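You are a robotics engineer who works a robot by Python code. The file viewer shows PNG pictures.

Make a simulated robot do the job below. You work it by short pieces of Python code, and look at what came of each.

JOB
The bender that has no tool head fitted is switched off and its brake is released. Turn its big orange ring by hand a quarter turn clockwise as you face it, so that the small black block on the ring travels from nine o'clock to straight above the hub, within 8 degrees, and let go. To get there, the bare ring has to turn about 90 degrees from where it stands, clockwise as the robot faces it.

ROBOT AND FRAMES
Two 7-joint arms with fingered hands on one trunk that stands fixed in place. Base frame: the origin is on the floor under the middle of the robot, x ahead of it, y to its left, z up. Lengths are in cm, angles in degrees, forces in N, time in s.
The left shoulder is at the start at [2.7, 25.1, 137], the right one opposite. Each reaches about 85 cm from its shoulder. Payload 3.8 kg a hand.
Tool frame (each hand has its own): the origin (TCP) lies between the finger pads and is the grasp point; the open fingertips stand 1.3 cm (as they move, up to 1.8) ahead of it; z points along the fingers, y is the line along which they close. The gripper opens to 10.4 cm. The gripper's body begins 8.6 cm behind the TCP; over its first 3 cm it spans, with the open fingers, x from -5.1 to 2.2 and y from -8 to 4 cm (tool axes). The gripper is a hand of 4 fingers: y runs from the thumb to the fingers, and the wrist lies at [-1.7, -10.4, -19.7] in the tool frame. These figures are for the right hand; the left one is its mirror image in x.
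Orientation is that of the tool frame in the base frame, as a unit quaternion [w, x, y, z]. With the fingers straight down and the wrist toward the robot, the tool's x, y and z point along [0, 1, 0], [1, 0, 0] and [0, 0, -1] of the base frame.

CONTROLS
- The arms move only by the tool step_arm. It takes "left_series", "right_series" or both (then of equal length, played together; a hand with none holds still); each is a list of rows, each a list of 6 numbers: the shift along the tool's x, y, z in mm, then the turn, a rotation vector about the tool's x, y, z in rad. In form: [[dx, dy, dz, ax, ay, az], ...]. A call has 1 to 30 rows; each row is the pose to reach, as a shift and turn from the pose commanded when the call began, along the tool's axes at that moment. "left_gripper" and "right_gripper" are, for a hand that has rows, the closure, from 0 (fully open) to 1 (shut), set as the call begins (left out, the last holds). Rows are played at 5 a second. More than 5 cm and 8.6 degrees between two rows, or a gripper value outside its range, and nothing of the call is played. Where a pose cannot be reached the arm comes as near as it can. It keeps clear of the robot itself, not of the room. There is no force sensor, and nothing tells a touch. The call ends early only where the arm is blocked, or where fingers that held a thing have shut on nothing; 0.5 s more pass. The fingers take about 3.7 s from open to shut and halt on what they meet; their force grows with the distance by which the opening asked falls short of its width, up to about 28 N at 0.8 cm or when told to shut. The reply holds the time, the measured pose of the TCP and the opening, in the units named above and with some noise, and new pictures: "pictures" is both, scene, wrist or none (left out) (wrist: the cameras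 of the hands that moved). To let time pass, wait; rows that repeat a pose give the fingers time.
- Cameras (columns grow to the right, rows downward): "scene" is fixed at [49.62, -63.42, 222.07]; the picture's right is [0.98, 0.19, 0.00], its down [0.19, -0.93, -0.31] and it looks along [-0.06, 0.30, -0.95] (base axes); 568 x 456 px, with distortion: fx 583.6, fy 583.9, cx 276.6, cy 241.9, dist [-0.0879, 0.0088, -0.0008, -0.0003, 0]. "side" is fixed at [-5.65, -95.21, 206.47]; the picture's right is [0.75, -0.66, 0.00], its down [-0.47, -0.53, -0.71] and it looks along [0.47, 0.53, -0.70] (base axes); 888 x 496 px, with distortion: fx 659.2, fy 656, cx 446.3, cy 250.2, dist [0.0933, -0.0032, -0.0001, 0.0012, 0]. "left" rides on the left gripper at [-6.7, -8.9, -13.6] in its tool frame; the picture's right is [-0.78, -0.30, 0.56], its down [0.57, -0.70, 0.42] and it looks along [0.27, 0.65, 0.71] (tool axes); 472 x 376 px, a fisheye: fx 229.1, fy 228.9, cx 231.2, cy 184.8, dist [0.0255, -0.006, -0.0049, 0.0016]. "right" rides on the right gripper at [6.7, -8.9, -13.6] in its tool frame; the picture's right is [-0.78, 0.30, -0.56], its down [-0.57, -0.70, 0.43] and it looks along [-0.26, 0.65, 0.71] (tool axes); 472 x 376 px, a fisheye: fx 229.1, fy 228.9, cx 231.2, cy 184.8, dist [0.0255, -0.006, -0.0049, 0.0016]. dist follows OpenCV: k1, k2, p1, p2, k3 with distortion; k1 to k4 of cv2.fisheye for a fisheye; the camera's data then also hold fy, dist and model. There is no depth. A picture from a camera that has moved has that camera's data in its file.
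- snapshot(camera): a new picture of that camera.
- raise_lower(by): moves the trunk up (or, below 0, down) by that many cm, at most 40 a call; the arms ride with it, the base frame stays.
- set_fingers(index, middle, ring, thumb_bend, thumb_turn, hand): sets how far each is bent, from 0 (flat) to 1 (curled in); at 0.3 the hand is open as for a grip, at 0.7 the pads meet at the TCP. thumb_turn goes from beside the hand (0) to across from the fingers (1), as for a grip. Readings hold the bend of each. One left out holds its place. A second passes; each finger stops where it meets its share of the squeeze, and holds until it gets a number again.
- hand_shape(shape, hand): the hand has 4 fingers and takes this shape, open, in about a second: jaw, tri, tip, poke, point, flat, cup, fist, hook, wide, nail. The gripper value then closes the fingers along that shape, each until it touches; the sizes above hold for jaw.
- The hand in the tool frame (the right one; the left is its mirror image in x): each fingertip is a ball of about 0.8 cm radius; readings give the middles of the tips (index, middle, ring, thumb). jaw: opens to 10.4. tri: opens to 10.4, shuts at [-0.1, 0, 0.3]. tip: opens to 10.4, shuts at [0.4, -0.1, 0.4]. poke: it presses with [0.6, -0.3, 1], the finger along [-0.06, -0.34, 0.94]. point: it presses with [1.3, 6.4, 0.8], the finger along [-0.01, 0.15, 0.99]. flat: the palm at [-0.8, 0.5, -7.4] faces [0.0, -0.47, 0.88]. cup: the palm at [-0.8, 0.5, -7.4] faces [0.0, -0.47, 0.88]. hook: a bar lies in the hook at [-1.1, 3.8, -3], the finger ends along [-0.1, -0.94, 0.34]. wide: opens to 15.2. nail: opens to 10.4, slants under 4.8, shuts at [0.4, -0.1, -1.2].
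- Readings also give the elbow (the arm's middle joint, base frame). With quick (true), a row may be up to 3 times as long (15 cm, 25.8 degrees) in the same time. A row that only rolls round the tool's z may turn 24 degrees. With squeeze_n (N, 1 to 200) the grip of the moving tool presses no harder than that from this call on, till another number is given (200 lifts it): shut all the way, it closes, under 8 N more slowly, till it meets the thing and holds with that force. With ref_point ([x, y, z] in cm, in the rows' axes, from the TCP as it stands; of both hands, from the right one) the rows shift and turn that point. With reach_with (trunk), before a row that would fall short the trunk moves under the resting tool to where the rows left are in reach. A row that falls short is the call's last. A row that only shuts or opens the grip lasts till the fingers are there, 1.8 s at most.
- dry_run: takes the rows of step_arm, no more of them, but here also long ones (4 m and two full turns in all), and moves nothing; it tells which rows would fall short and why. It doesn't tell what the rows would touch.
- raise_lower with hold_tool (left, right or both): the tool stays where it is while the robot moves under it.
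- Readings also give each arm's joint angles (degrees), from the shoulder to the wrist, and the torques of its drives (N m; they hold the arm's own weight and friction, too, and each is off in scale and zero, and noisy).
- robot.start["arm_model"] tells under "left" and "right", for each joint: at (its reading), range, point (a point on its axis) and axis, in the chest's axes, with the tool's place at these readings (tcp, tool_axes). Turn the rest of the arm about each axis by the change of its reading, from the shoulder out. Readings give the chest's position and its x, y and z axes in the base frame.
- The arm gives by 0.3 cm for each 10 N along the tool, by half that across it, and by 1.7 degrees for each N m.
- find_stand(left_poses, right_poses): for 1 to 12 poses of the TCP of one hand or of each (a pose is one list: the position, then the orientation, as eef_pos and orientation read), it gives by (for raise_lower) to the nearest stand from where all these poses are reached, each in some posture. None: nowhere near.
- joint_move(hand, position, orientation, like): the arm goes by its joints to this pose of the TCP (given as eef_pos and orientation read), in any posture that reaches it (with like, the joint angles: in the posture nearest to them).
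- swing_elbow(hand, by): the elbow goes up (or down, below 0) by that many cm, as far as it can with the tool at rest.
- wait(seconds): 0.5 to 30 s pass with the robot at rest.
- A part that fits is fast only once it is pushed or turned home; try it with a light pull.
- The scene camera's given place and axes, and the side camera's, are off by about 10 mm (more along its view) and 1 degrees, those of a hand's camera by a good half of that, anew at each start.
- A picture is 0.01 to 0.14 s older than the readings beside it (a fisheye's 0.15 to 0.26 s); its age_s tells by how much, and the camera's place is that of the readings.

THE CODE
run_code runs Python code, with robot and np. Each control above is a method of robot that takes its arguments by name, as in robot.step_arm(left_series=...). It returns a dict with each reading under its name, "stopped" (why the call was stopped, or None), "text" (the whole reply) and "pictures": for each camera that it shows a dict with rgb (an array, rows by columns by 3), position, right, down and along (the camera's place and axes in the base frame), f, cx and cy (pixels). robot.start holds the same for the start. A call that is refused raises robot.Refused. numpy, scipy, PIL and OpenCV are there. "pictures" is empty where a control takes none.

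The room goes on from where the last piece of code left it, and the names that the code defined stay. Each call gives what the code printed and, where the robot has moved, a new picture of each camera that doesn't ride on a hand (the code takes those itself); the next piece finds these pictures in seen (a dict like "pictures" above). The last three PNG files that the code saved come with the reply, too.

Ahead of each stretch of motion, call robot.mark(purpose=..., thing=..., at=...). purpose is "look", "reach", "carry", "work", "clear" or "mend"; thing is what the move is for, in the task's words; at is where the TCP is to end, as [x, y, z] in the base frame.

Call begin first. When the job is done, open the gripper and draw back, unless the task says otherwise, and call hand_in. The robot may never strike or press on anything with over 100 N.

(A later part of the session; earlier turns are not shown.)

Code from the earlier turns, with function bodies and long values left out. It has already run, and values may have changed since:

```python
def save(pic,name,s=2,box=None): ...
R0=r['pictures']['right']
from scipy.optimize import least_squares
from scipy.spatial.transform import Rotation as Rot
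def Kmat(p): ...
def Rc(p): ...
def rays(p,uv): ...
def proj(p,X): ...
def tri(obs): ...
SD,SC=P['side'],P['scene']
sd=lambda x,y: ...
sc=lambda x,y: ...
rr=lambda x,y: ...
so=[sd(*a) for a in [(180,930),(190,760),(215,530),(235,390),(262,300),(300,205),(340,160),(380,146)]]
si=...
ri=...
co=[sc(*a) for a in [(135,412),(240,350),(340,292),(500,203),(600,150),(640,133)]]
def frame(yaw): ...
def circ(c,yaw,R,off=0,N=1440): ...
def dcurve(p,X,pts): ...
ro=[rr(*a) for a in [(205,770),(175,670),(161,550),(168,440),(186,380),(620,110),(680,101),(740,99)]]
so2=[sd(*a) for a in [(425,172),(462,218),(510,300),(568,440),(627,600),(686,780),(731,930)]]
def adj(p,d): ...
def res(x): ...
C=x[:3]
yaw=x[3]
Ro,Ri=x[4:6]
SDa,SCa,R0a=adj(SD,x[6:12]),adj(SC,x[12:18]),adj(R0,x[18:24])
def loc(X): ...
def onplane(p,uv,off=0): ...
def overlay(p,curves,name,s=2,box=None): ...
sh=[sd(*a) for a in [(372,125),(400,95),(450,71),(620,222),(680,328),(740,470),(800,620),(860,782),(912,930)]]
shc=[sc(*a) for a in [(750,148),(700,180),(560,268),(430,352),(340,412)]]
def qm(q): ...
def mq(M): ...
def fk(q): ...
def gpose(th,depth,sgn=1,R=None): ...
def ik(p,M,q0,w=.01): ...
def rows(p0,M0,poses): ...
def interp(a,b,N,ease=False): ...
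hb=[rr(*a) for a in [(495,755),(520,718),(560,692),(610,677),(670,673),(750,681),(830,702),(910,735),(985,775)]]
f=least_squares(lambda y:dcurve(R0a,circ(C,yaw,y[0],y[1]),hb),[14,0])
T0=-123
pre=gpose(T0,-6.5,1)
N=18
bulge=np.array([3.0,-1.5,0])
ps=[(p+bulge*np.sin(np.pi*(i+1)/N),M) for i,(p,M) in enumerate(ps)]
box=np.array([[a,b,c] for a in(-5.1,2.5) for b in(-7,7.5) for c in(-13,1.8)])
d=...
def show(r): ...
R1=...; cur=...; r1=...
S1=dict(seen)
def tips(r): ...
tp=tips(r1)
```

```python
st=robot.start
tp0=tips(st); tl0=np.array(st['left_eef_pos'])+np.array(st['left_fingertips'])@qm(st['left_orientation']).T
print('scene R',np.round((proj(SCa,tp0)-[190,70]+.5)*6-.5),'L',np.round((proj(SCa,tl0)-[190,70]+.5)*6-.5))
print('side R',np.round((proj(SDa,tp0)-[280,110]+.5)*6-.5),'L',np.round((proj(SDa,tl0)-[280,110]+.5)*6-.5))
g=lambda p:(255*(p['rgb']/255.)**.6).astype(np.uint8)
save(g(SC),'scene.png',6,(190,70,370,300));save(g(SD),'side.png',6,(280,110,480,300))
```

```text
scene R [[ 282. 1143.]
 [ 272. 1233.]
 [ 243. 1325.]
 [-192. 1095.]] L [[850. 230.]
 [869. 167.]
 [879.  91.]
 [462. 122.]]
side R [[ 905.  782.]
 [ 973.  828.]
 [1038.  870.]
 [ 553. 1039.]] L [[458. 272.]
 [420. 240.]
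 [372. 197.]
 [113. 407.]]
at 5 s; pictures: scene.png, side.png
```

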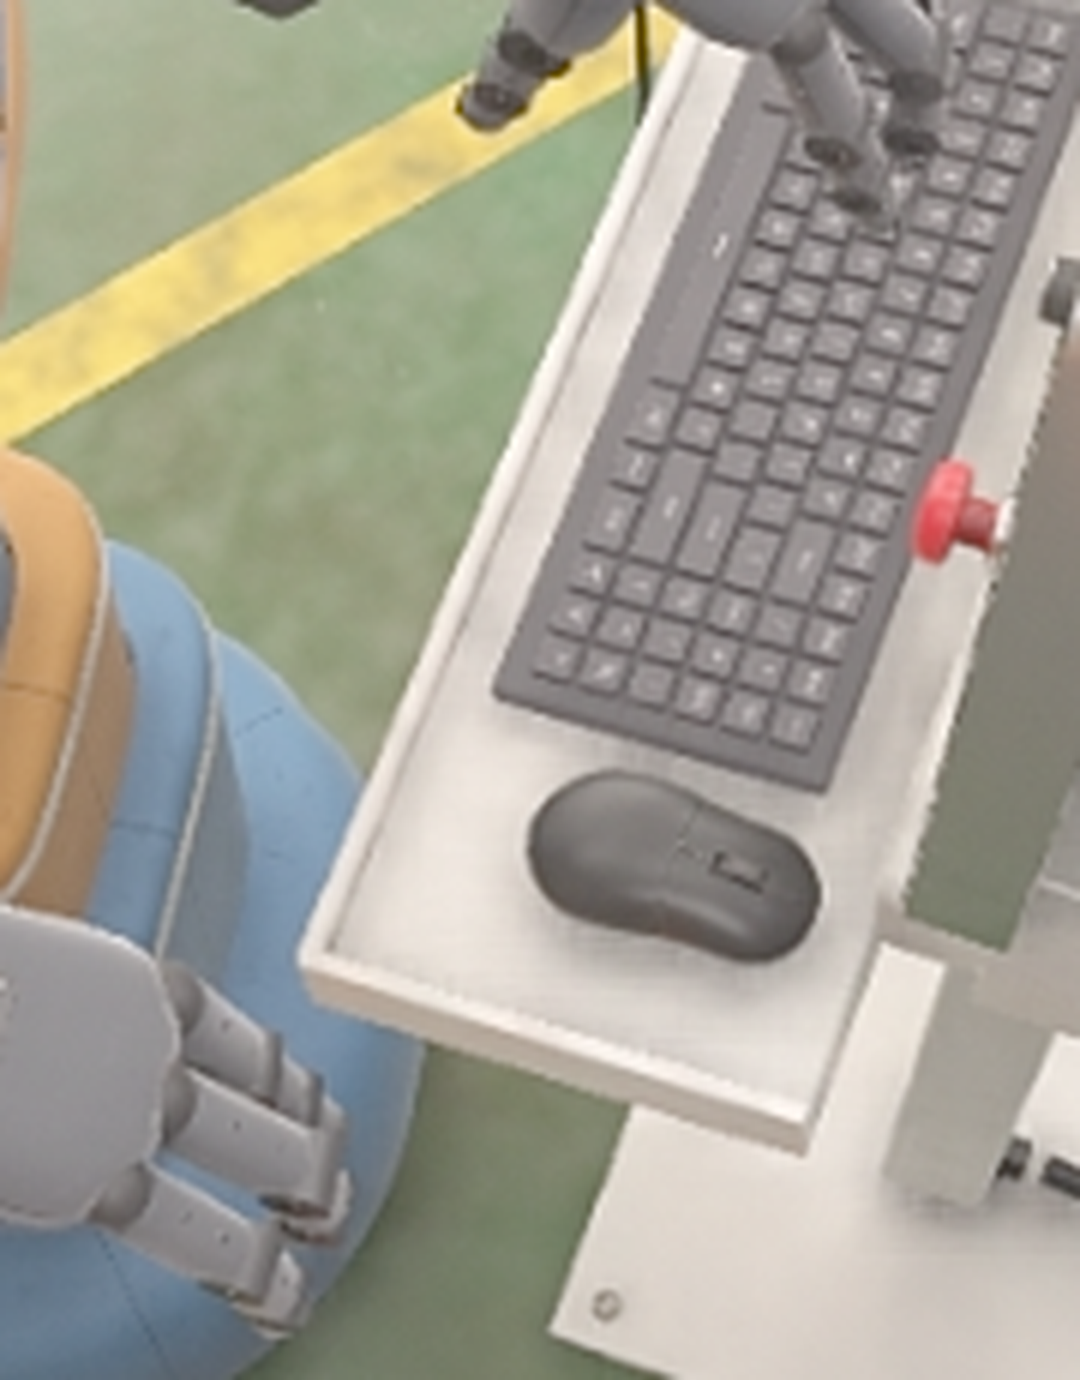

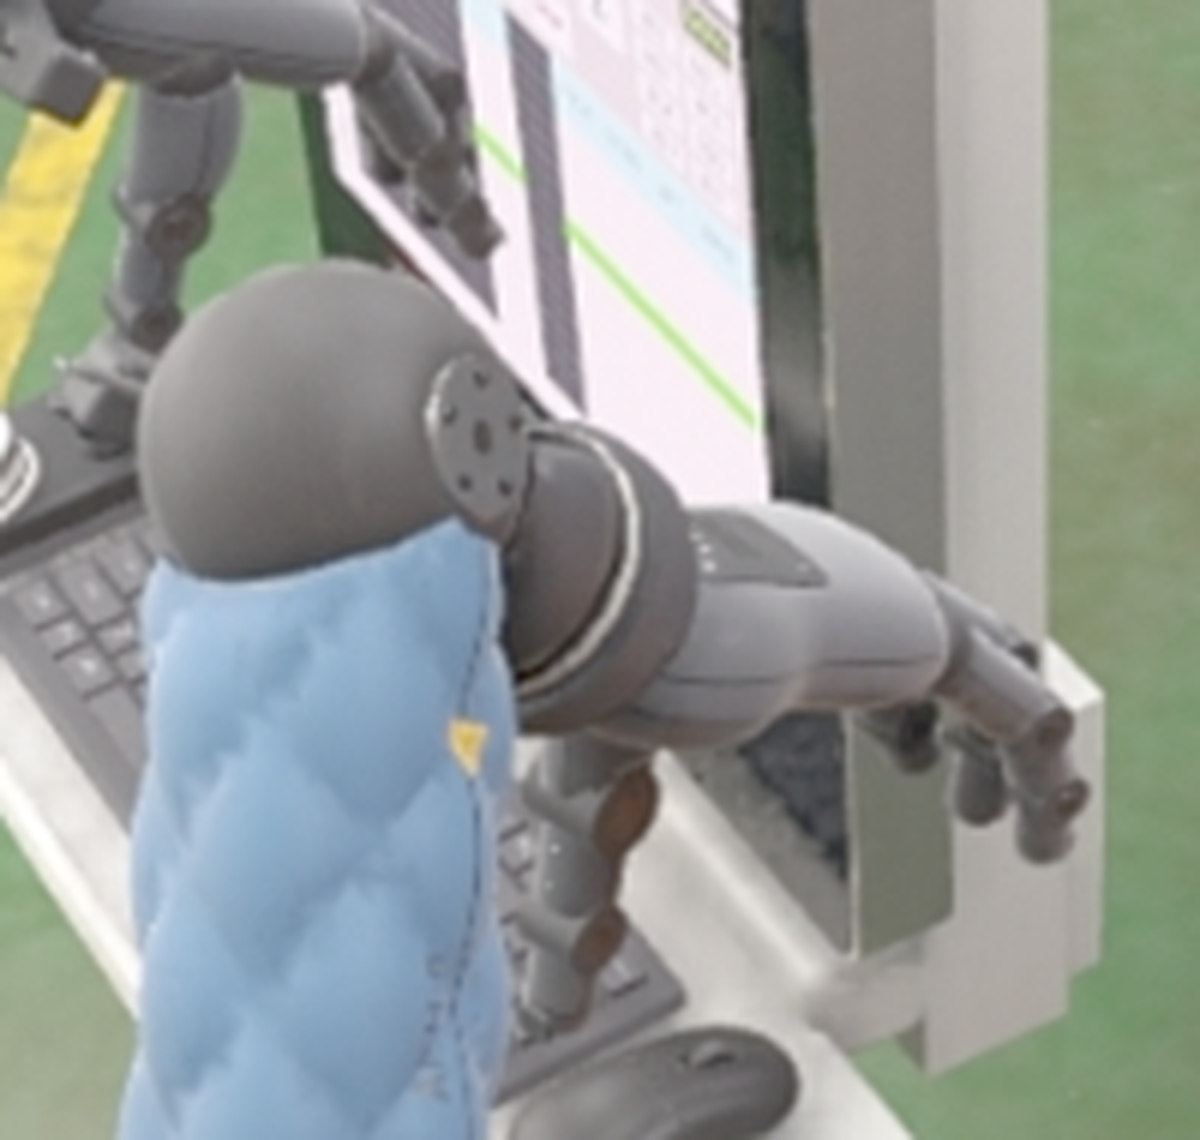

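```python
cr=lambda x0,y0,s:(lambda x,y:np.array([x0+(x+.5)/s-.5,y0+(y+.5)/s-.5]))
a1,a2,a3,a4,h3=cr(160,360,10),cr(440,436,10),cr(190,70,6),cr(280,110,6),cr(0,0,3)
scX=np.r_[tp,[tp0[2],tl0[0],tl0[3]]];scU=np.array([a1(694,473),a1(752,440),a1(785,382),a1(274,718),a3(276,1302),a3(878,207),a3(487,100)])
sdX=np.r_[tp[:3],tp0,[tl0[0]]];sdU=np.array([a2(675,480),a2(690,356),a2(668,228),a4(914,746),a4(981,796),a4(1044,834),a4(558,1003),a4(474,233)])
hX=tp[[0,1,3]];hU=np.array([h3(711,497),h3(763,538),h3(607,878)])
def adjc(p,d):
    q=dict(p);B=Rc(p);B2=Rot.from_rotvec(np.radians(d[3:6])).as_matrix().T@B
    q['position']=p['position']+B.T@d[:3];q['right'],q['down'],q['along']=B2;return q
# edges in the close picture
def edgepts(p,R,ths,sg,w=0.9):
    from scipy.ndimage import map_coordinates
    im=p['rgb'].astype(float);o=im[...,0]-im[...,1];out=[]
    for th in ths:
        X=np.array([gpose(th,0,1,R+dr)[0] for dr in np.linspace(-w,w,61)]);uv=proj(p,X)
        if uv.min()<2 or uv[:,1].max()>p['rgb'].shape[0]-2: continue
        v=map_coordinates(o,[uv[:,1],uv[:,0]],order=1)[::sg];uv=uv[::sg]
        a,b=v[:8].mean(),v[-8:].mean()
        if a-b<50: continue
        i=np.argmax(v<(a+b)/2);out.append(uv[i-1]+(uv[i]-uv[i-1])*(v[i-1]-(a+b)/2)/(v[i-1]-v[i]))
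    return out
r1o=edgepts(R1,Ro,list(np.arange(-148,-118,2.5))+list(np.arange(-106,-91,2.5)),1)
r1i=edgepts(R1,Ri,list(np.arange(-148,-121,2.5))+list(np.arange(-114,-102,2.5)),-1)
print(len(r1o),len(r1i))
def res(x):
    c=x[:3];yw=np.radians(x[3]);nn,rv,uu=frame(yw)
    a,b,e,e1=adj(SD,x[6:12]),adj(SC,x[12:18]),adjc(R0,x[18:24]),adjc(R1,x[18:24])
    O=circ(c,yw,x[4]);I=circ(c,yw,x[5])
    B=lambda t:c+x[24]*(np.sin(np.radians(t+x[25]))*rv+np.cos(np.radians(t+x[25]))*uu)-.1*nn
    bo=np.r_[(proj(a,[B(-60),B(-30)])-[sd(319,370),sd(464,512)]).ravel(),(proj(e,[B(-90),B(-120),B(-150)])-[rr(505,281),rr(268,415),rr(216,613)]).ravel(),proj(e1,B(-120))[0]-h3(578,808)]
    X=x[26:29]
    er=np.r_[proj(a,X)[0]-sd(186,615),proj(b,X)[0]-sc(405,222),proj(e,X)[0]-rr(447,310),proj(e1,X)[0]-h3(932,1090)]
    ft=np.r_[(proj(b,scX)-scU).ravel(),(proj(a,sdX)-sdU).ravel(),.4*(proj(e1,hX)-hU).ravel()]
    return np.r_[dcurve(a,O,so+so2),dcurve(a,I,si),dcurve(e,O,ro),dcurve(e,I,ri),dcurve(b,O,co),.7*dcurve(e1,O,r1o),.7*dcurve(e1,I,r1i),bo,er*.7,ft,x[6:18]*.6,x[18:24]*1.0]
s=least_squares(res,np.r_[C,-45,Ro,Ri,np.zeros(18),40.2,0,41.7,-64.5,116.7]);x=s.x
np.set_printoptions(suppress=True,linewidth=160)
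print(np.round(x,2));print(np.round(s.fun,1));print(np.sqrt(np.diag(np.linalg.inv(s.jac.T@s.jac)))[:6]*.5)
C=x[:3];yaw=np.radians(x[3]);Ro,Ri=x[4:6];Rm_=(Ro+Ri)/2;n,r_,u=frame(yaw);HC=x[18:24]
SDa,SCa,R0a,R1a=adj(SD,x[6:12]),adj(SC,x[12:18]),adjc(R0,HC),adjc(R1,HC)
print('tcp',loc(r1['right_eef_pos']),'silver',loc(x[26:29]))
f=least_squares(lambda y:np.r_[dcurve(SDa,circ(C,yaw,y[0],y[1]),sh),dcurve(SCa,circ(C,yaw,y[0],y[1]),shc),dcurve(R1a,circ(C,yaw,y[0],y[1]),[h3(135,386),h3(270,430),h3(420,503),h3(560,587),h3(690,685)])],[48,3]);print('shroud',f.x,np.round(f.fun,1))
for q in [(230,758),(354,995)]:
    for q0 in [(287,538),(371,544),(474,550),(598,554)]:
        X,e=tri([(R1a,h3(*q)),(R0a,rr(*q0))])
        if np.abs(e).max()<3:print('disc hole',loc(X),e)
print('block corners',loc(onplane(R1a,h3(890,1011))),loc(onplane(R1a,h3(835,1075))),loc(onplane(R0a,rr(478,262))),loc(onplane(R0a,rr(503,343))))
```

```text
14 16
[ 13.73 -94.48 119.58 -44.53  46.95  39.03  -0.05  -0.34   0.22   0.31   0.49   0.21   0.05   0.11  -0.04   0.12   0.28   0.12   0.09   0.55  -0.58  -0.17
   0.46  -0.13  40.86  -0.09  40.88 -64.32 117.28]
[-0.1 -0.1  0.1 -0.9  0.1 -0.1  0.3 -0.6  0.   0.6  0.7  1.3  0.7 -0.4 -1.4  0.6  0.1  0.1 -0.1  0.2 -0.1 -1.2 -0.7 -0.4  0.3  0.5 -1.6 -0.8  0.1 -0.   0.1
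 -0.2 -0.9 -0.9  0.3  0.4  0.8  0.  -0.3  0.   0.3  0.3  0.6  0.9  0.3  0.1  0.  -0.3 -0.2 -0.3  0.7  0.1  0.   0.1  0.2  0.2  0.1  0.1  0.2  0.2  0.2  0.2
 -0.5 -0.6  0.  -0.2 -0.5 -0.1 -0.1 -0.1  0.1 -0.1 -0.2 -0.2  0.3  0.3  0.3  0.3  0.2 -0.   0.2  0.1  0.4 -0.3 -0.1 -0.1 -0.   0.4  0.   0.4  0.1  0.3 -0.
  0.   0.5 -0.6 -0.4 -0.1 -0.4  0.6  0.2  0.3 -0.2  0.1 -0.4  0.3  0.2 -0.1 -0.3  0.3  0.  -0.2  0.3 -0.1  0.3 -0.5  0.1 -0.4  0.3  0.2 -0.4  0.2 -0.4 -0.3
 -0.3  0.3 -0.1 -0.3  0.   0.5 -0.2  0.3 -0.2 -0.  -0.4 -0.2 -0.  -0.2  0.1  0.2  0.3  0.1  0.   0.1 -0.   0.1  0.2  0.1  0.1  0.5 -0.6 -0.2  0.5 -0.1]
[0.15997199 0.12362504 0.09112297 0.14155872 0.12558718 0.12754523]
tcp [ -37.1  -22.9   -6.7   43.6 -121.7] silver [-40.5  -2.3  -1.8  40.6 -93.2]
shroud [49.04056304  1.89739783] [ 0.2  0.  -1.1  0.  -0.3  0.8  0.5 -0.1 -1.   0.9  0.5  0.3  0.2 -0.1  0.4 -0.7  0.1  0.4  1.4]
disc hole [ -26.2  -26.8    2.    37.5 -135.6] [array([-0.7,  0.9]), array([-0.2, -0.3])]
disc hole [ -26.2  -18.7    2.    32.2 -125.5] [array([-0.2,  0.2]), array([-0.1, -0.1])]
block corners [-42.5  -5.5   0.   42.8 -97.3] [-38.4  -5.6  -0.   38.8 -98.4] [-41.9  -1.2   0.   41.9 -91.7] [-38.1  -1.6   0.   38.1 -92.3]
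at 5 s; pictures: none, as the robot has not moved
```

```python
T0=-122.5
G=gpose(T0,0.0,1)
mid=gpose(T0,-3.0,1)
ps=interp(cur,mid,2)+[gpose(T0,d,1) for d in(-1.6,-.6,0.0)]
robot.mark(purpose='reach',thing='big orange ring',at=[float(v) for v in G[0]])
r2=robot.step_arm(right_series=rows(*cur,ps));show(r2);cur=G
R2=adjc(robot.snapshot(camera='right')['pictures']['right'],HC)
overlay(R2,[circ(C,yaw,Ro,N=360),circ(C,yaw,Ri,N=360),tips(r2)],'r.png',3)
print([loc(t) for t in tips(r2)])
save(g(robot.snapshot(camera='scene')['pictures']['scene']),'scene.png',8,(160,360,290,456));save(g(robot.snapshot(camera='side')['pictures']['side']),'side.png',8,(460,416,590,496))
```

```text
stopped None
clock 6.2
right_eef_pos [39.02, -68.49, 96.7]
right_finger_gap 10.39
right_bend [0.3, 0.3, 0.3, 0.3, 0.98]
right_fingertips [[1.19, 5.82, 0.27], [-1.07, 6.07, 0.43], [-3.44, 5.99, -0.04], [0.02, -6.0, 0.16]]
right_joint angles [53.0, 81.6, -119.5, 81.7, -71.0, -48.8, 57.7]
right_joint torques [8.03, 12.05, 3.63, -1.11, 0.04, -0.8, -0.14]
right_elbow [7.28, -56.4, 131.52]
left_eef_pos [42.85, -6.45, 132.82]
chest position [1.08, -0.27, 136.91]
tcp loc [ -36.3  -22.9   -0.2   42.9 -122.2] elbow [-22.6  11.9 -31.3  25.6 -62.2]
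[array([ -40.5,  -27. ,    0.1,   48.7, -123.7]), array([ -42. ,  -25.2,    0.3,   49. , -121. ]), array([ -43.2,  -23.2,   -0.2,   49. , -118.3]), array([ -31.2,  -19.7,   -0.1,   36.9, -122.2])]
at 6 s; pictures: scene, side, r.png, scene.png, side.png
```

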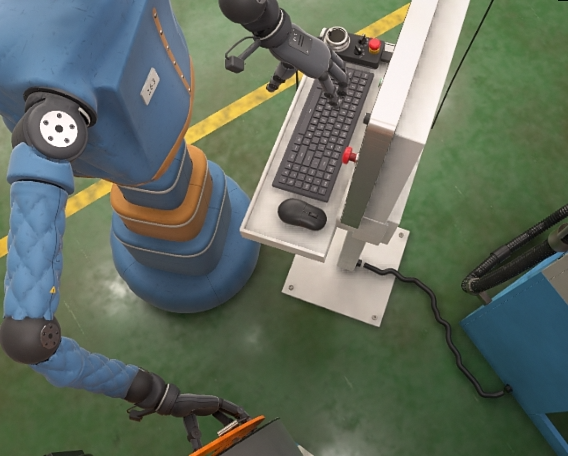

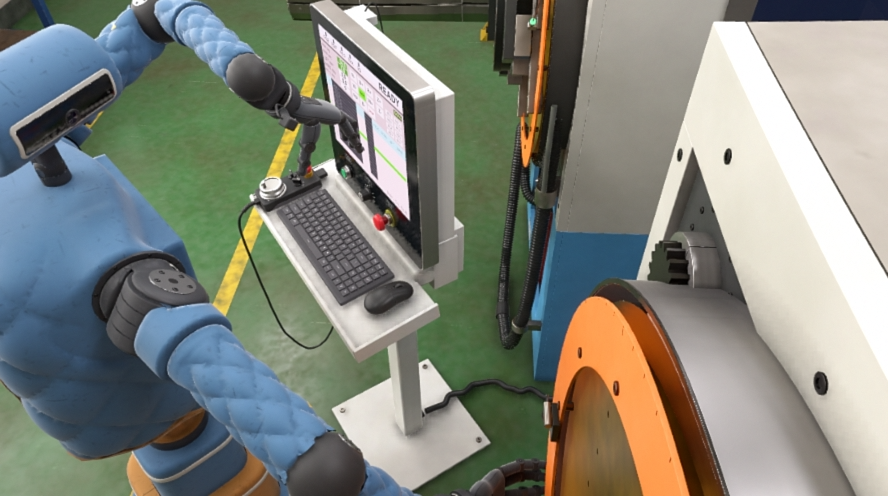

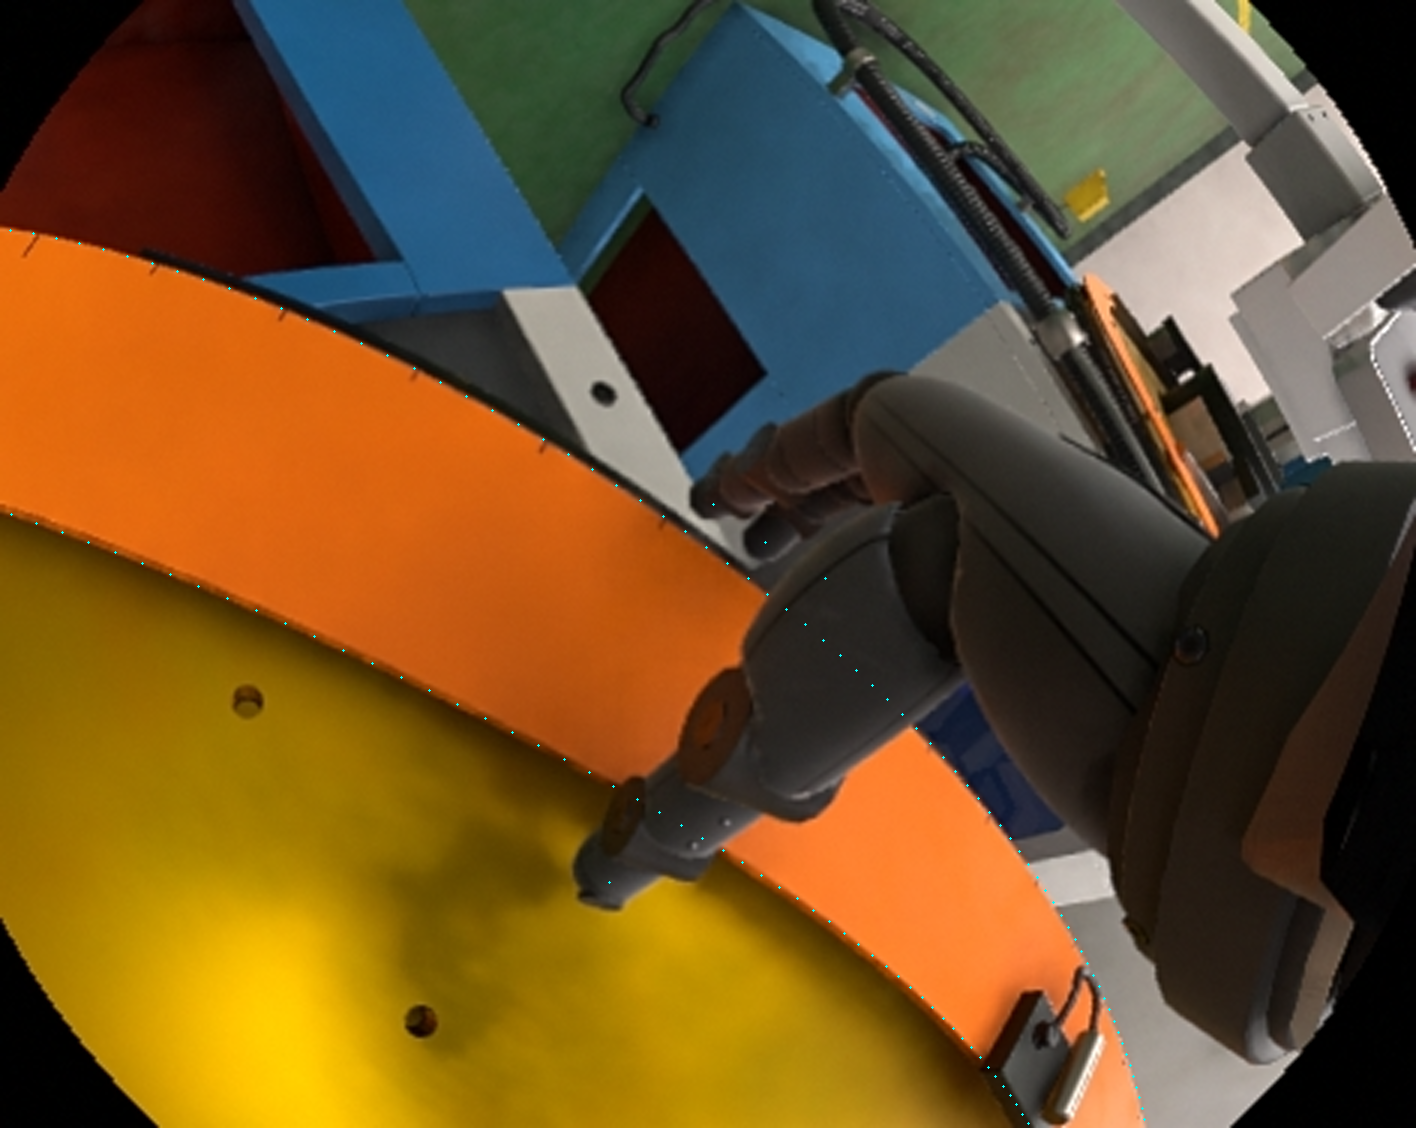

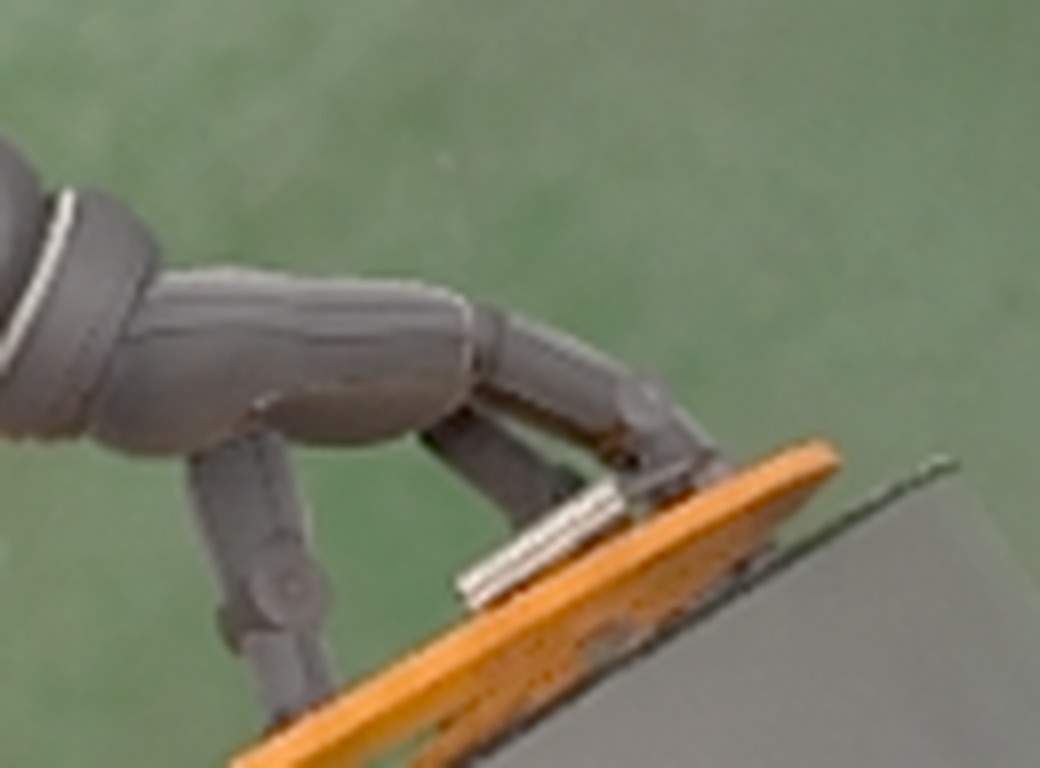

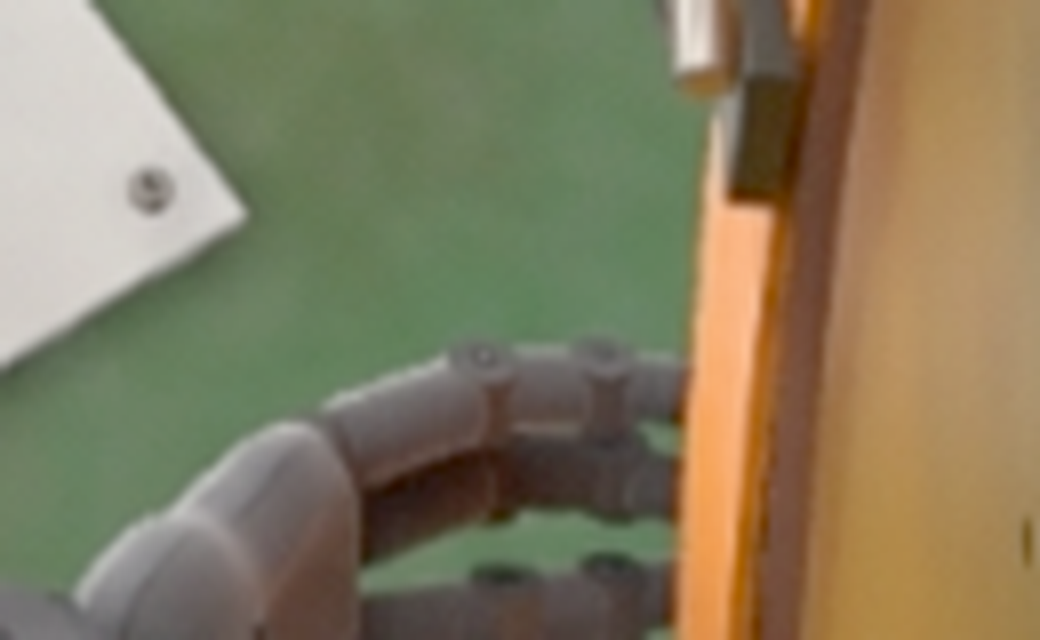

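```python
D=0.15
G=gpose(T0,D,1)
robot.mark(purpose='reach',thing='big orange ring',at=[float(v) for v in G[0]])
r3=robot.step_arm(right_series=rows(*cur,[G]),right_gripper=1);show(r3);cur=G
R3=adjc(robot.snapshot(camera='right')['pictures']['right'],HC)
overlay(R3,[circ(C,yaw,Ro,N=360),circ(C,yaw,Ri,N=360),tips(r3)],'r.png',3)
print([loc(t) for t in tips(r3)])
print(robot.dry_run(right_series=rows(*cur,[gpose(T0+a,D,1) for a in np.linspace(3.5,97,28)]+[gpose(T0+97,-10,1)]))['text'])
```

```text
stopped None
clock 6.9
right_eef_pos [39.1, -68.58, 96.73]
right_finger_gap 8.45
right_bend [0.38, 0.37, 0.38, 0.38, 0.98]
right_fingertips [[1.04, 4.94, 0.38], [-1.1, 4.99, 0.43], [-3.3, 4.95, 0.03], [0.03, -5.08, 0.28]]
right_joint angles [53.0, 81.5, -119.4, 81.4, -71.1, -48.6, 57.9]
right_joint torques [8.27, 10.68, 3.61, -0.89, -0.32, -0.69, -0.02]
right_elbow [7.59, -56.78, 131.15]
left_eef_pos [42.85, -6.45, 132.82]
chest position [1.07, -0.27, 136.91]
tcp loc [ -36.3  -22.8   -0.1   42.9 -122.2] elbow [-22.6  11.6 -30.8  25.4 -62.9]
[array([ -39.9,  -26.4,    0.3,   47.8, -123.5]), array([ -41.1,  -24.6,    0.4,   47.9, -120.9]), array([ -42.2,  -22.7,   -0. ,   47.9, -118.3]), array([ -32. ,  -20.1,    0.2,   37.8, -122.2])]
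every row is in reach
right fingertips at the last pose, as now bent (base frame): [[21.6, -72.3, 162.0], [20.3, -73.7, 163.2], [18.6, -74.9, 164.2], [18.0, -75.9, 153.9]]
at 7 s; pictures: scene, side, r.png
```

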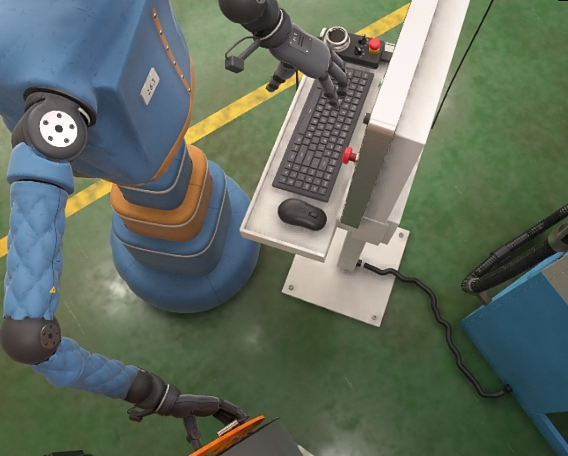

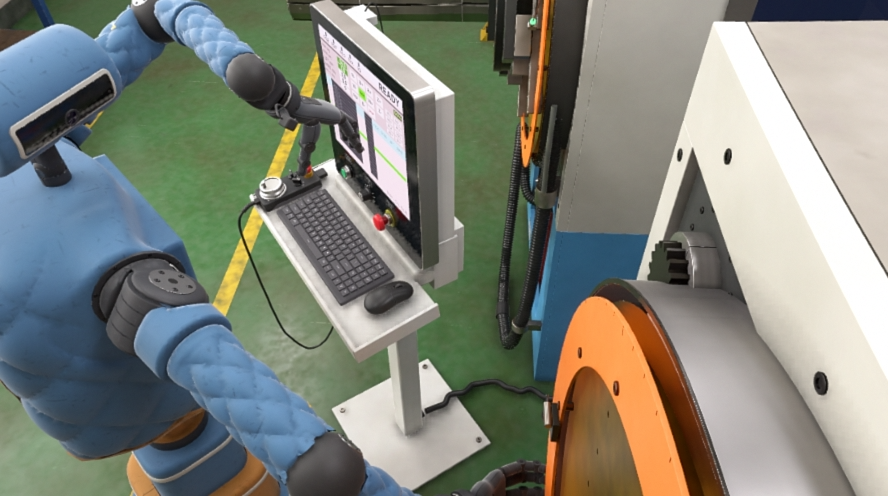

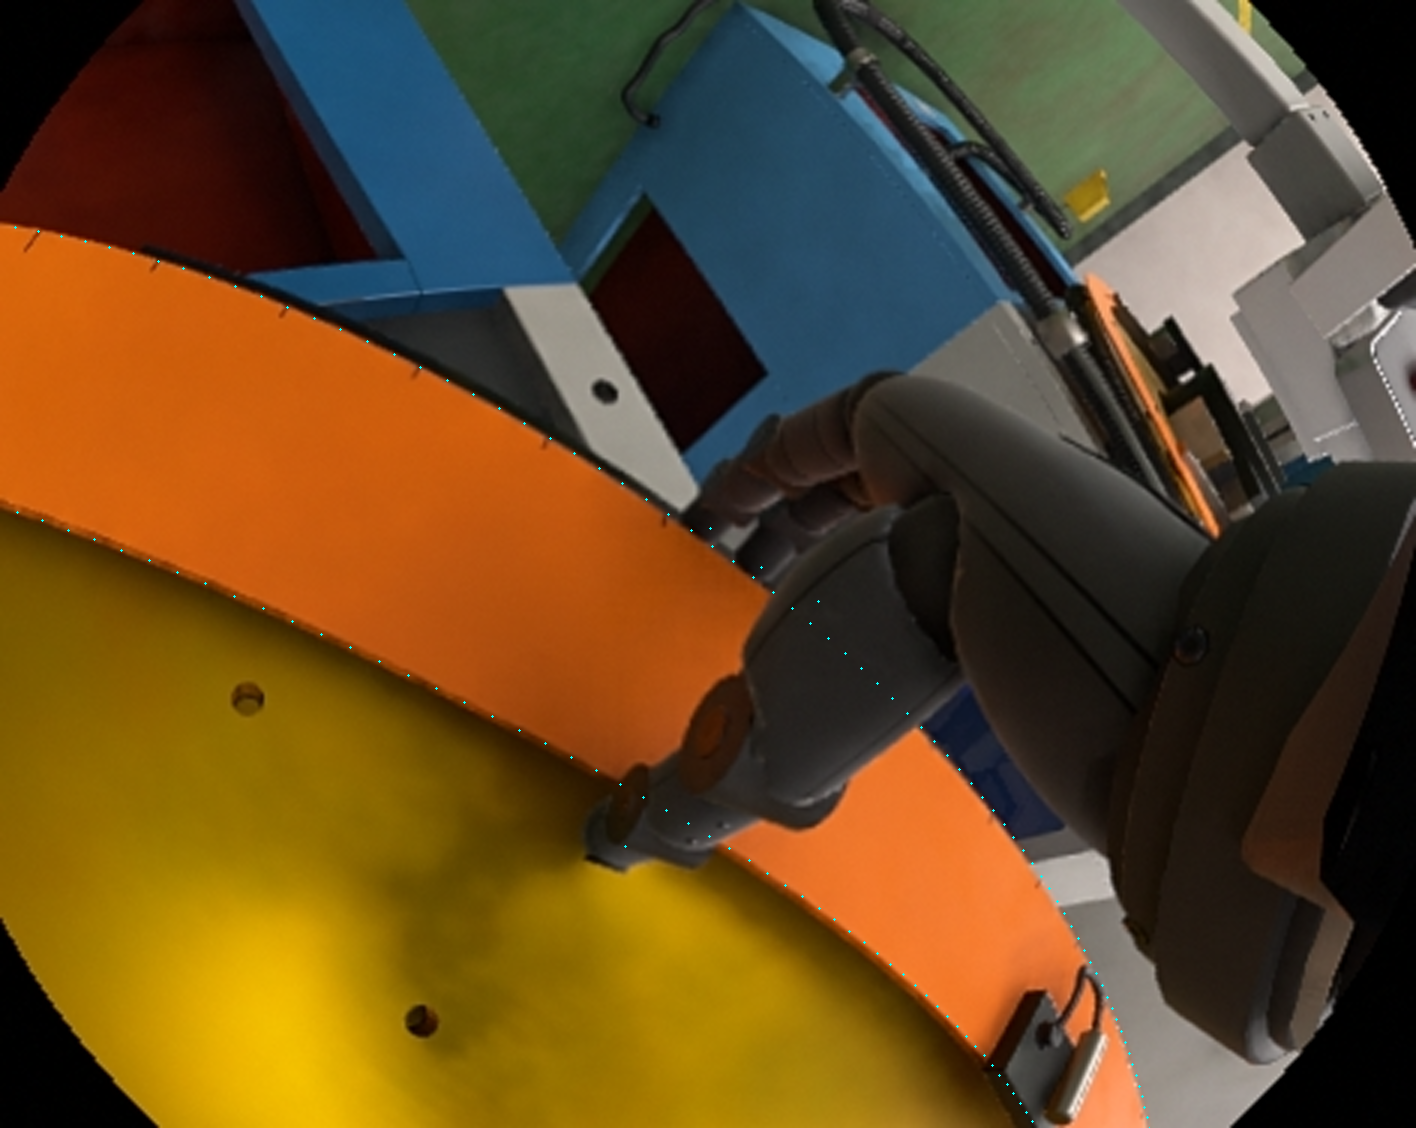

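```python
r4=robot.wait(seconds=0.5);show(r4);print([loc(t) for t in tips(r4)])
R4=adjc(robot.snapshot(camera='right')['pictures']['right'],HC);save(R4,'r4.png',2)
if 7.4<r4['right_finger_gap']<8.5:
    D=0.4
    A=[0.5,1.4,2.7,4.3,6,8,10,12,14,16,18,19.3,20]
    ps=[gpose(T0+a,D,1) for a in A]
    robot.mark(purpose='work',thing='big orange ring',at=[float(v) for v in ps[-1][0]])
    r5=robot.step_arm(right_series=rows(*cur,ps));show(r5);cur=ps[-1]
    print([loc(t) for t in tips(r5)],Rot.from_matrix(cur[1].T@qm(r5['right_orientation'])).as_rotvec(degrees=True))
    R5=adjc(robot.snapshot(camera='right')['pictures']['right'],HC)
    overlay(R5,[circ(C,yaw,Ro,N=360),circ(C,yaw,Ri,N=360),tips(r5)],'r.png',3)
```

```text
stopped None
clock 7.6
right_eef_pos [39.14, -68.38, 96.74]
right_finger_gap 7.99
right_bend [0.42, 0.44, 0.45, 0.36, 0.98]
right_fingertips [[1.14, 4.35, 0.36], [-1.12, 4.12, 0.38], [-3.28, 4.01, -0.01], [-0.04, -5.27, 0.2]]
right_joint angles [53.0, 81.4, -119.4, 81.5, -71.1, -48.6, 57.8]
right_joint torques [7.25, 13.75, 3.53, -1.91, 0.44, -0.94, -0.12]
right_elbow [7.59, -56.78, 131.15]
left_eef_pos [42.88, -6.44, 132.8]
chest position [0.95, -0.13, 136.9]
tcp loc [ -36.4  -22.8   -0.2   43.  -122.1] elbow [-22.6  11.6 -30.8  25.4 -62.9]
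[array([ -39.5,  -26.1,    0.2,   47.4, -123.5]), array([ -40.5,  -24.1,    0.2,   47.1, -120.8]), array([ -41.6,  -22.2,   -0.2,   47.2, -118.1]), array([ -32. ,  -20. ,   -0. ,   37.7, -121.9])]
stopped None
clock 10.7
right_eef_pos [43.21, -64.61, 110.58]
right_finger_gap 7.61
right_bend [0.45, 0.44, 0.44, 0.37, 0.99]
right_fingertips [[1.12, 4.11, 0.38], [-1.12, 4.12, 0.38], [-3.37, 4.09, 0.08], [-0.14, -4.88, 0.32]]
right_joint angles [61.1, 96.5, -107.0, 101.1, -74.5, -41.3, 65.3]
right_joint torques [8.91, 11.31, 8.12, -2.02, -0.09, -1.31, -0.56]
right_elbow [1.67, -57.28, 136.58]
left_eef_pos [42.82, -6.43, 132.82]
chest position [0.85, -0.24, 136.9]
tcp loc [ -42.    -9.     0.1   42.9 -102.1] elbow [-18.1  17.  -34.7  24.8 -46.7]
[array([ -45.8,  -10.9,    0.4,   47.1, -103.4]), array([ -46.2,   -8.7,    0.4,   47.1, -100.7]), array([-46.7,  -6.5,   0.1,  47.1, -98. ]), array([ -37.2,   -7.9,    0.4,   38. , -101.9])] [-0.39598886  0.22379763  0.72911514]
at 11 s; pictures: scene, side, r4.png, r.png
```

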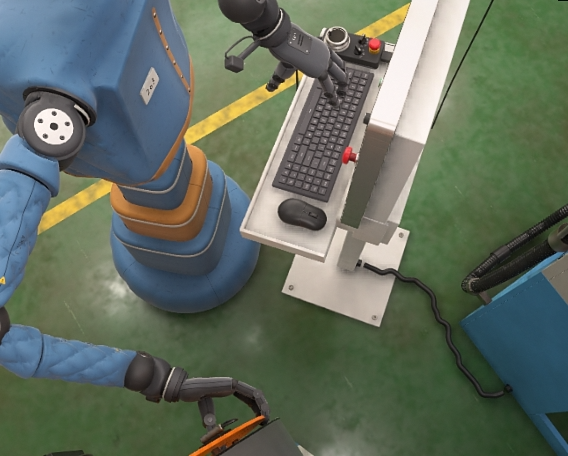

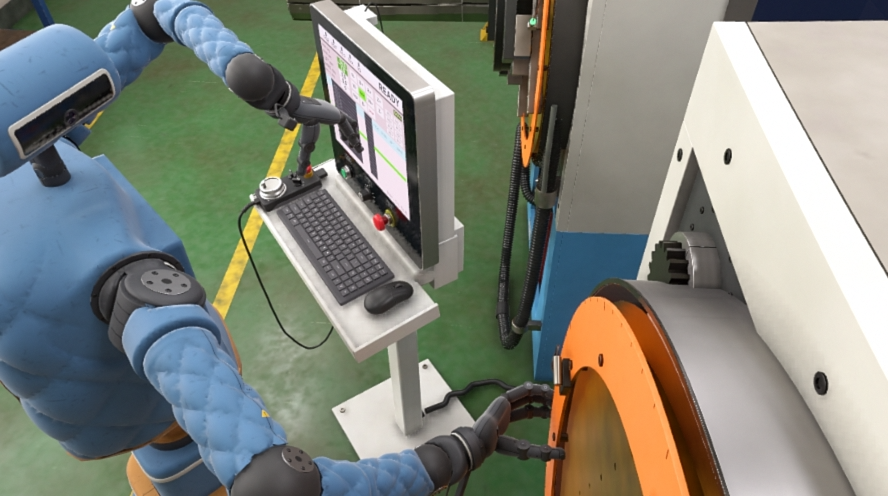

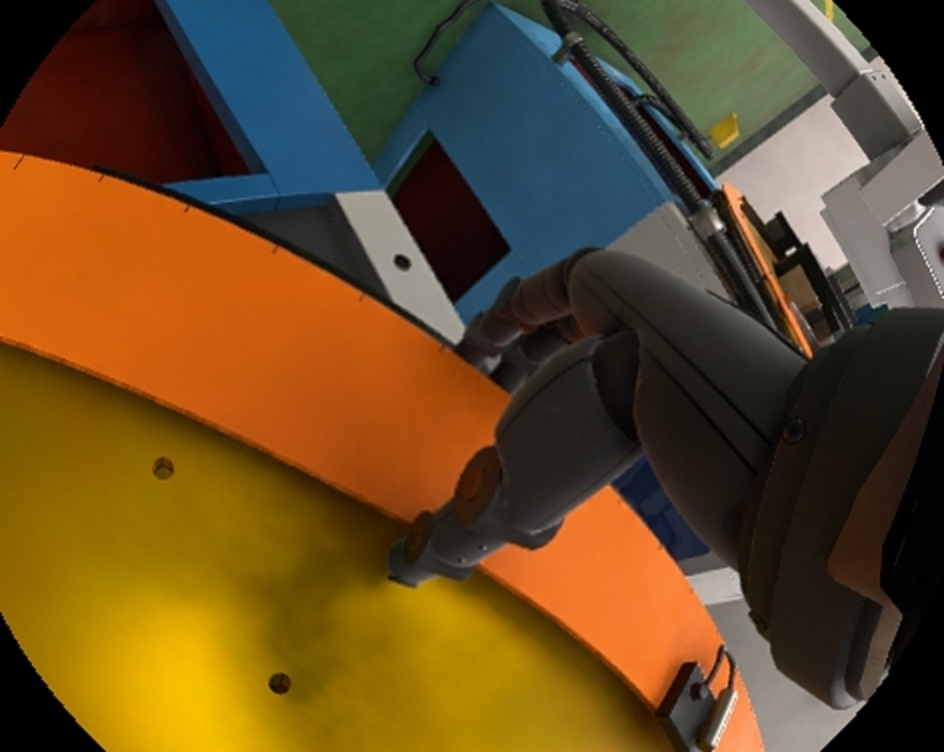

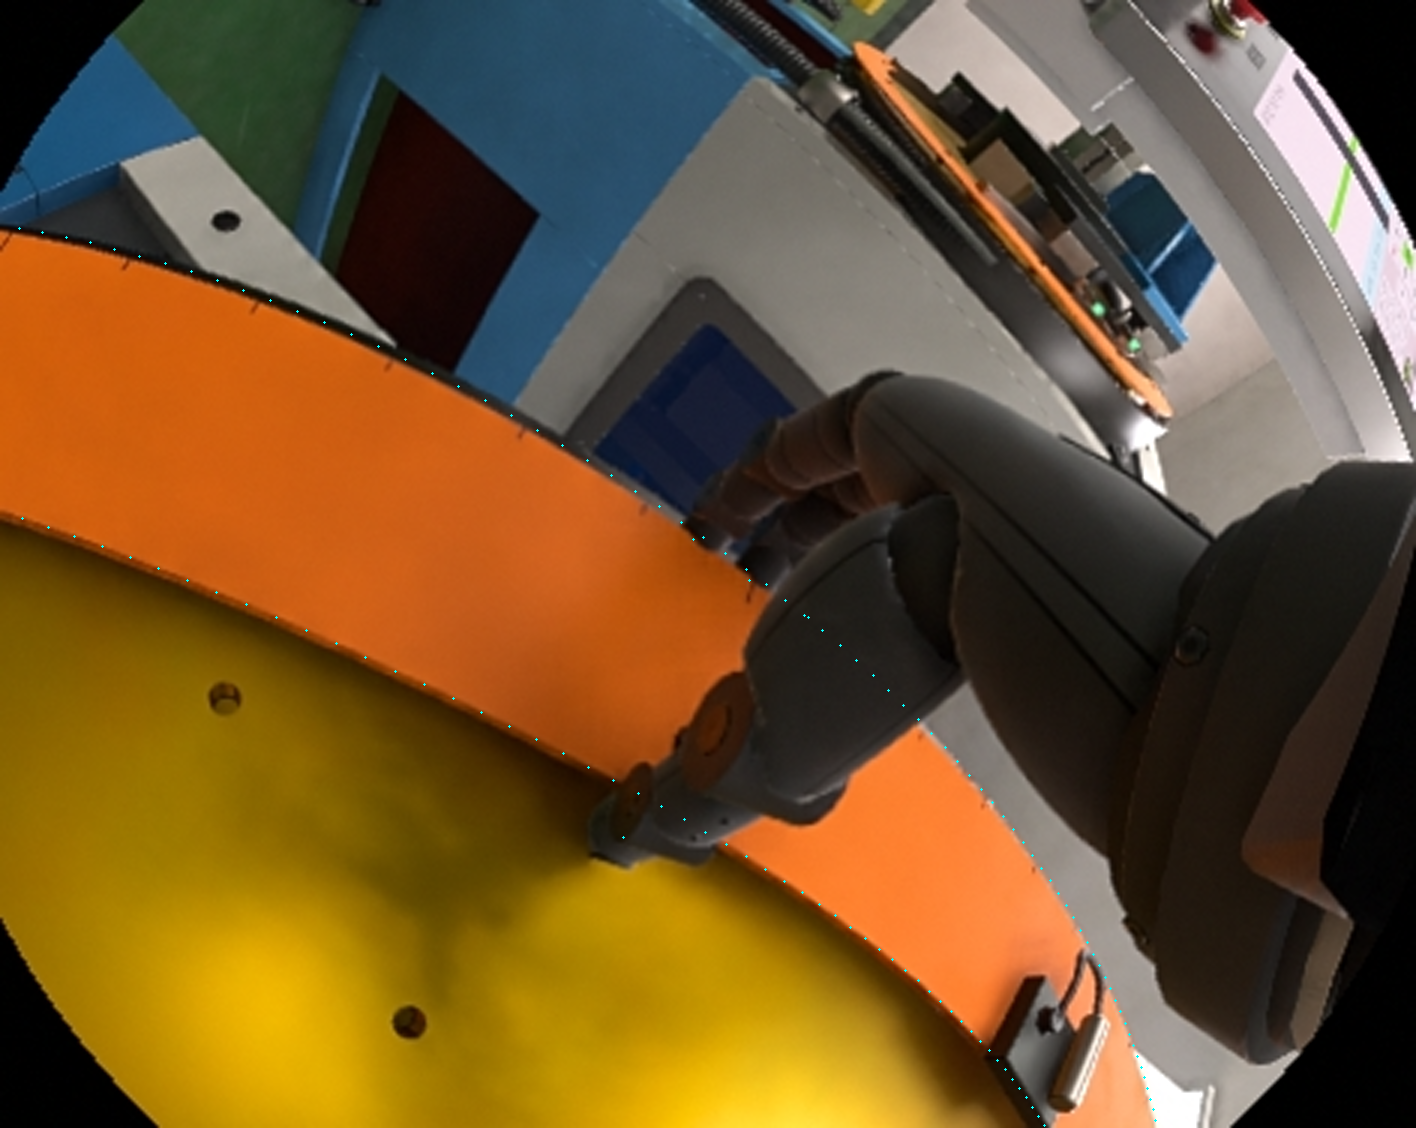

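```python
print('holes before',loc(onplane(R3,h3(247,698),2)),loc(onplane(R3,h3(421,1020),2)),'now',loc(onplane(R5,h3(225,697),2)),loc(onplane(R5,h3(409,1022),2)))
v=np.r_[.25,.5,.75,np.ones(22),.85,.68,.5,.32,.15];A=20+73.3*np.cumsum(v)/v.sum()
ps=[gpose(T0+a,D,1) for a in A]
d=robot.dry_run(right_series=rows(*cur,ps));print(d['text'])
if 'every row' in d['text']:
    robot.mark(purpose='work',thing='big orange ring',at=[float(v) for v in ps[-1][0]])
    r6=robot.step_arm(right_series=rows(*cur,ps));show(r6);cur=ps[-1]
    print([loc(t) for t in tips(r6)],Rot.from_matrix(cur[1].T@qm(r6['right_orientation'])).as_rotvec(degrees=True))
    R6=adjc(robot.snapshot(camera='right')['pictures']['right'],HC)
    up=[C+k*u for k in np.arange(30,50,.5)]
    overlay(R6,[circ(C,yaw,Ro,N=360),circ(C,yaw,Ri,N=360),tips(r6),up],'r.png',3)
    S6=adj(robot.snapshot(camera='side')['pictures']['side'],x[6:12]);overlay(S6,[up],'side.png',4,(500,260,760,496))
```

```text
holes before [ -26.1  -27.1    2.    37.6 -136.1] [ -26.1  -19.     2.    32.2 -126. ] now [ -33.7  -16.6    2.    37.5 -116.2] [ -31.    -9.     2.    32.3 -106.2]
every row is in reach
right fingertips at the last pose, as now bent (base frame): [[30.8, -77.8, 160.2], [29.5, -79.2, 161.3], [27.8, -80.3, 162.4], [26.9, -81.6, 153.0]]
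stopped None
clock 17.1
right_eef_pos [29.05, -79.87, 157.09]
right_finger_gap 7.37
right_bend [0.45, 0.47, 0.45, 0.38, 0.97]
right_fingertips [[1.12, 4.11, 0.38], [-1.02, 3.7, 0.38], [-3.37, 4.09, 0.08], [0.14, -4.78, 0.44]]
right_joint angles [80.0, 125.4, -65.2, 92.3, -101.3, -16.3, 166.1]
right_joint torques [2.4, 9.93, 13.07, -3.61, 0.4, -2.39, -0.13]
right_elbow [-13.37, -53.02, 141.17]
left_eef_pos [42.9, -6.36, 132.72]
chest position [1.26, -0.36, 136.88]
tcp loc [-21.2  37.5   0.7  43.1 -29.4] elbow [-10.6  21.6 -48.4  24.  -26. ]
[array([-24.2,  40.5,   1.1,  47.2, -30.8]), array([-22.1,  41.2,   1.1,  46.8, -28.2]), array([-20.2,  42.7,   0.9,  47.3, -25.3]), array([-18.9,  33.3,   1. ,  38.3, -29.7])] [ 1.18984303  0.40516948 -0.10010969]
at 17 s; pictures: scene, side, r.png, side.png
```

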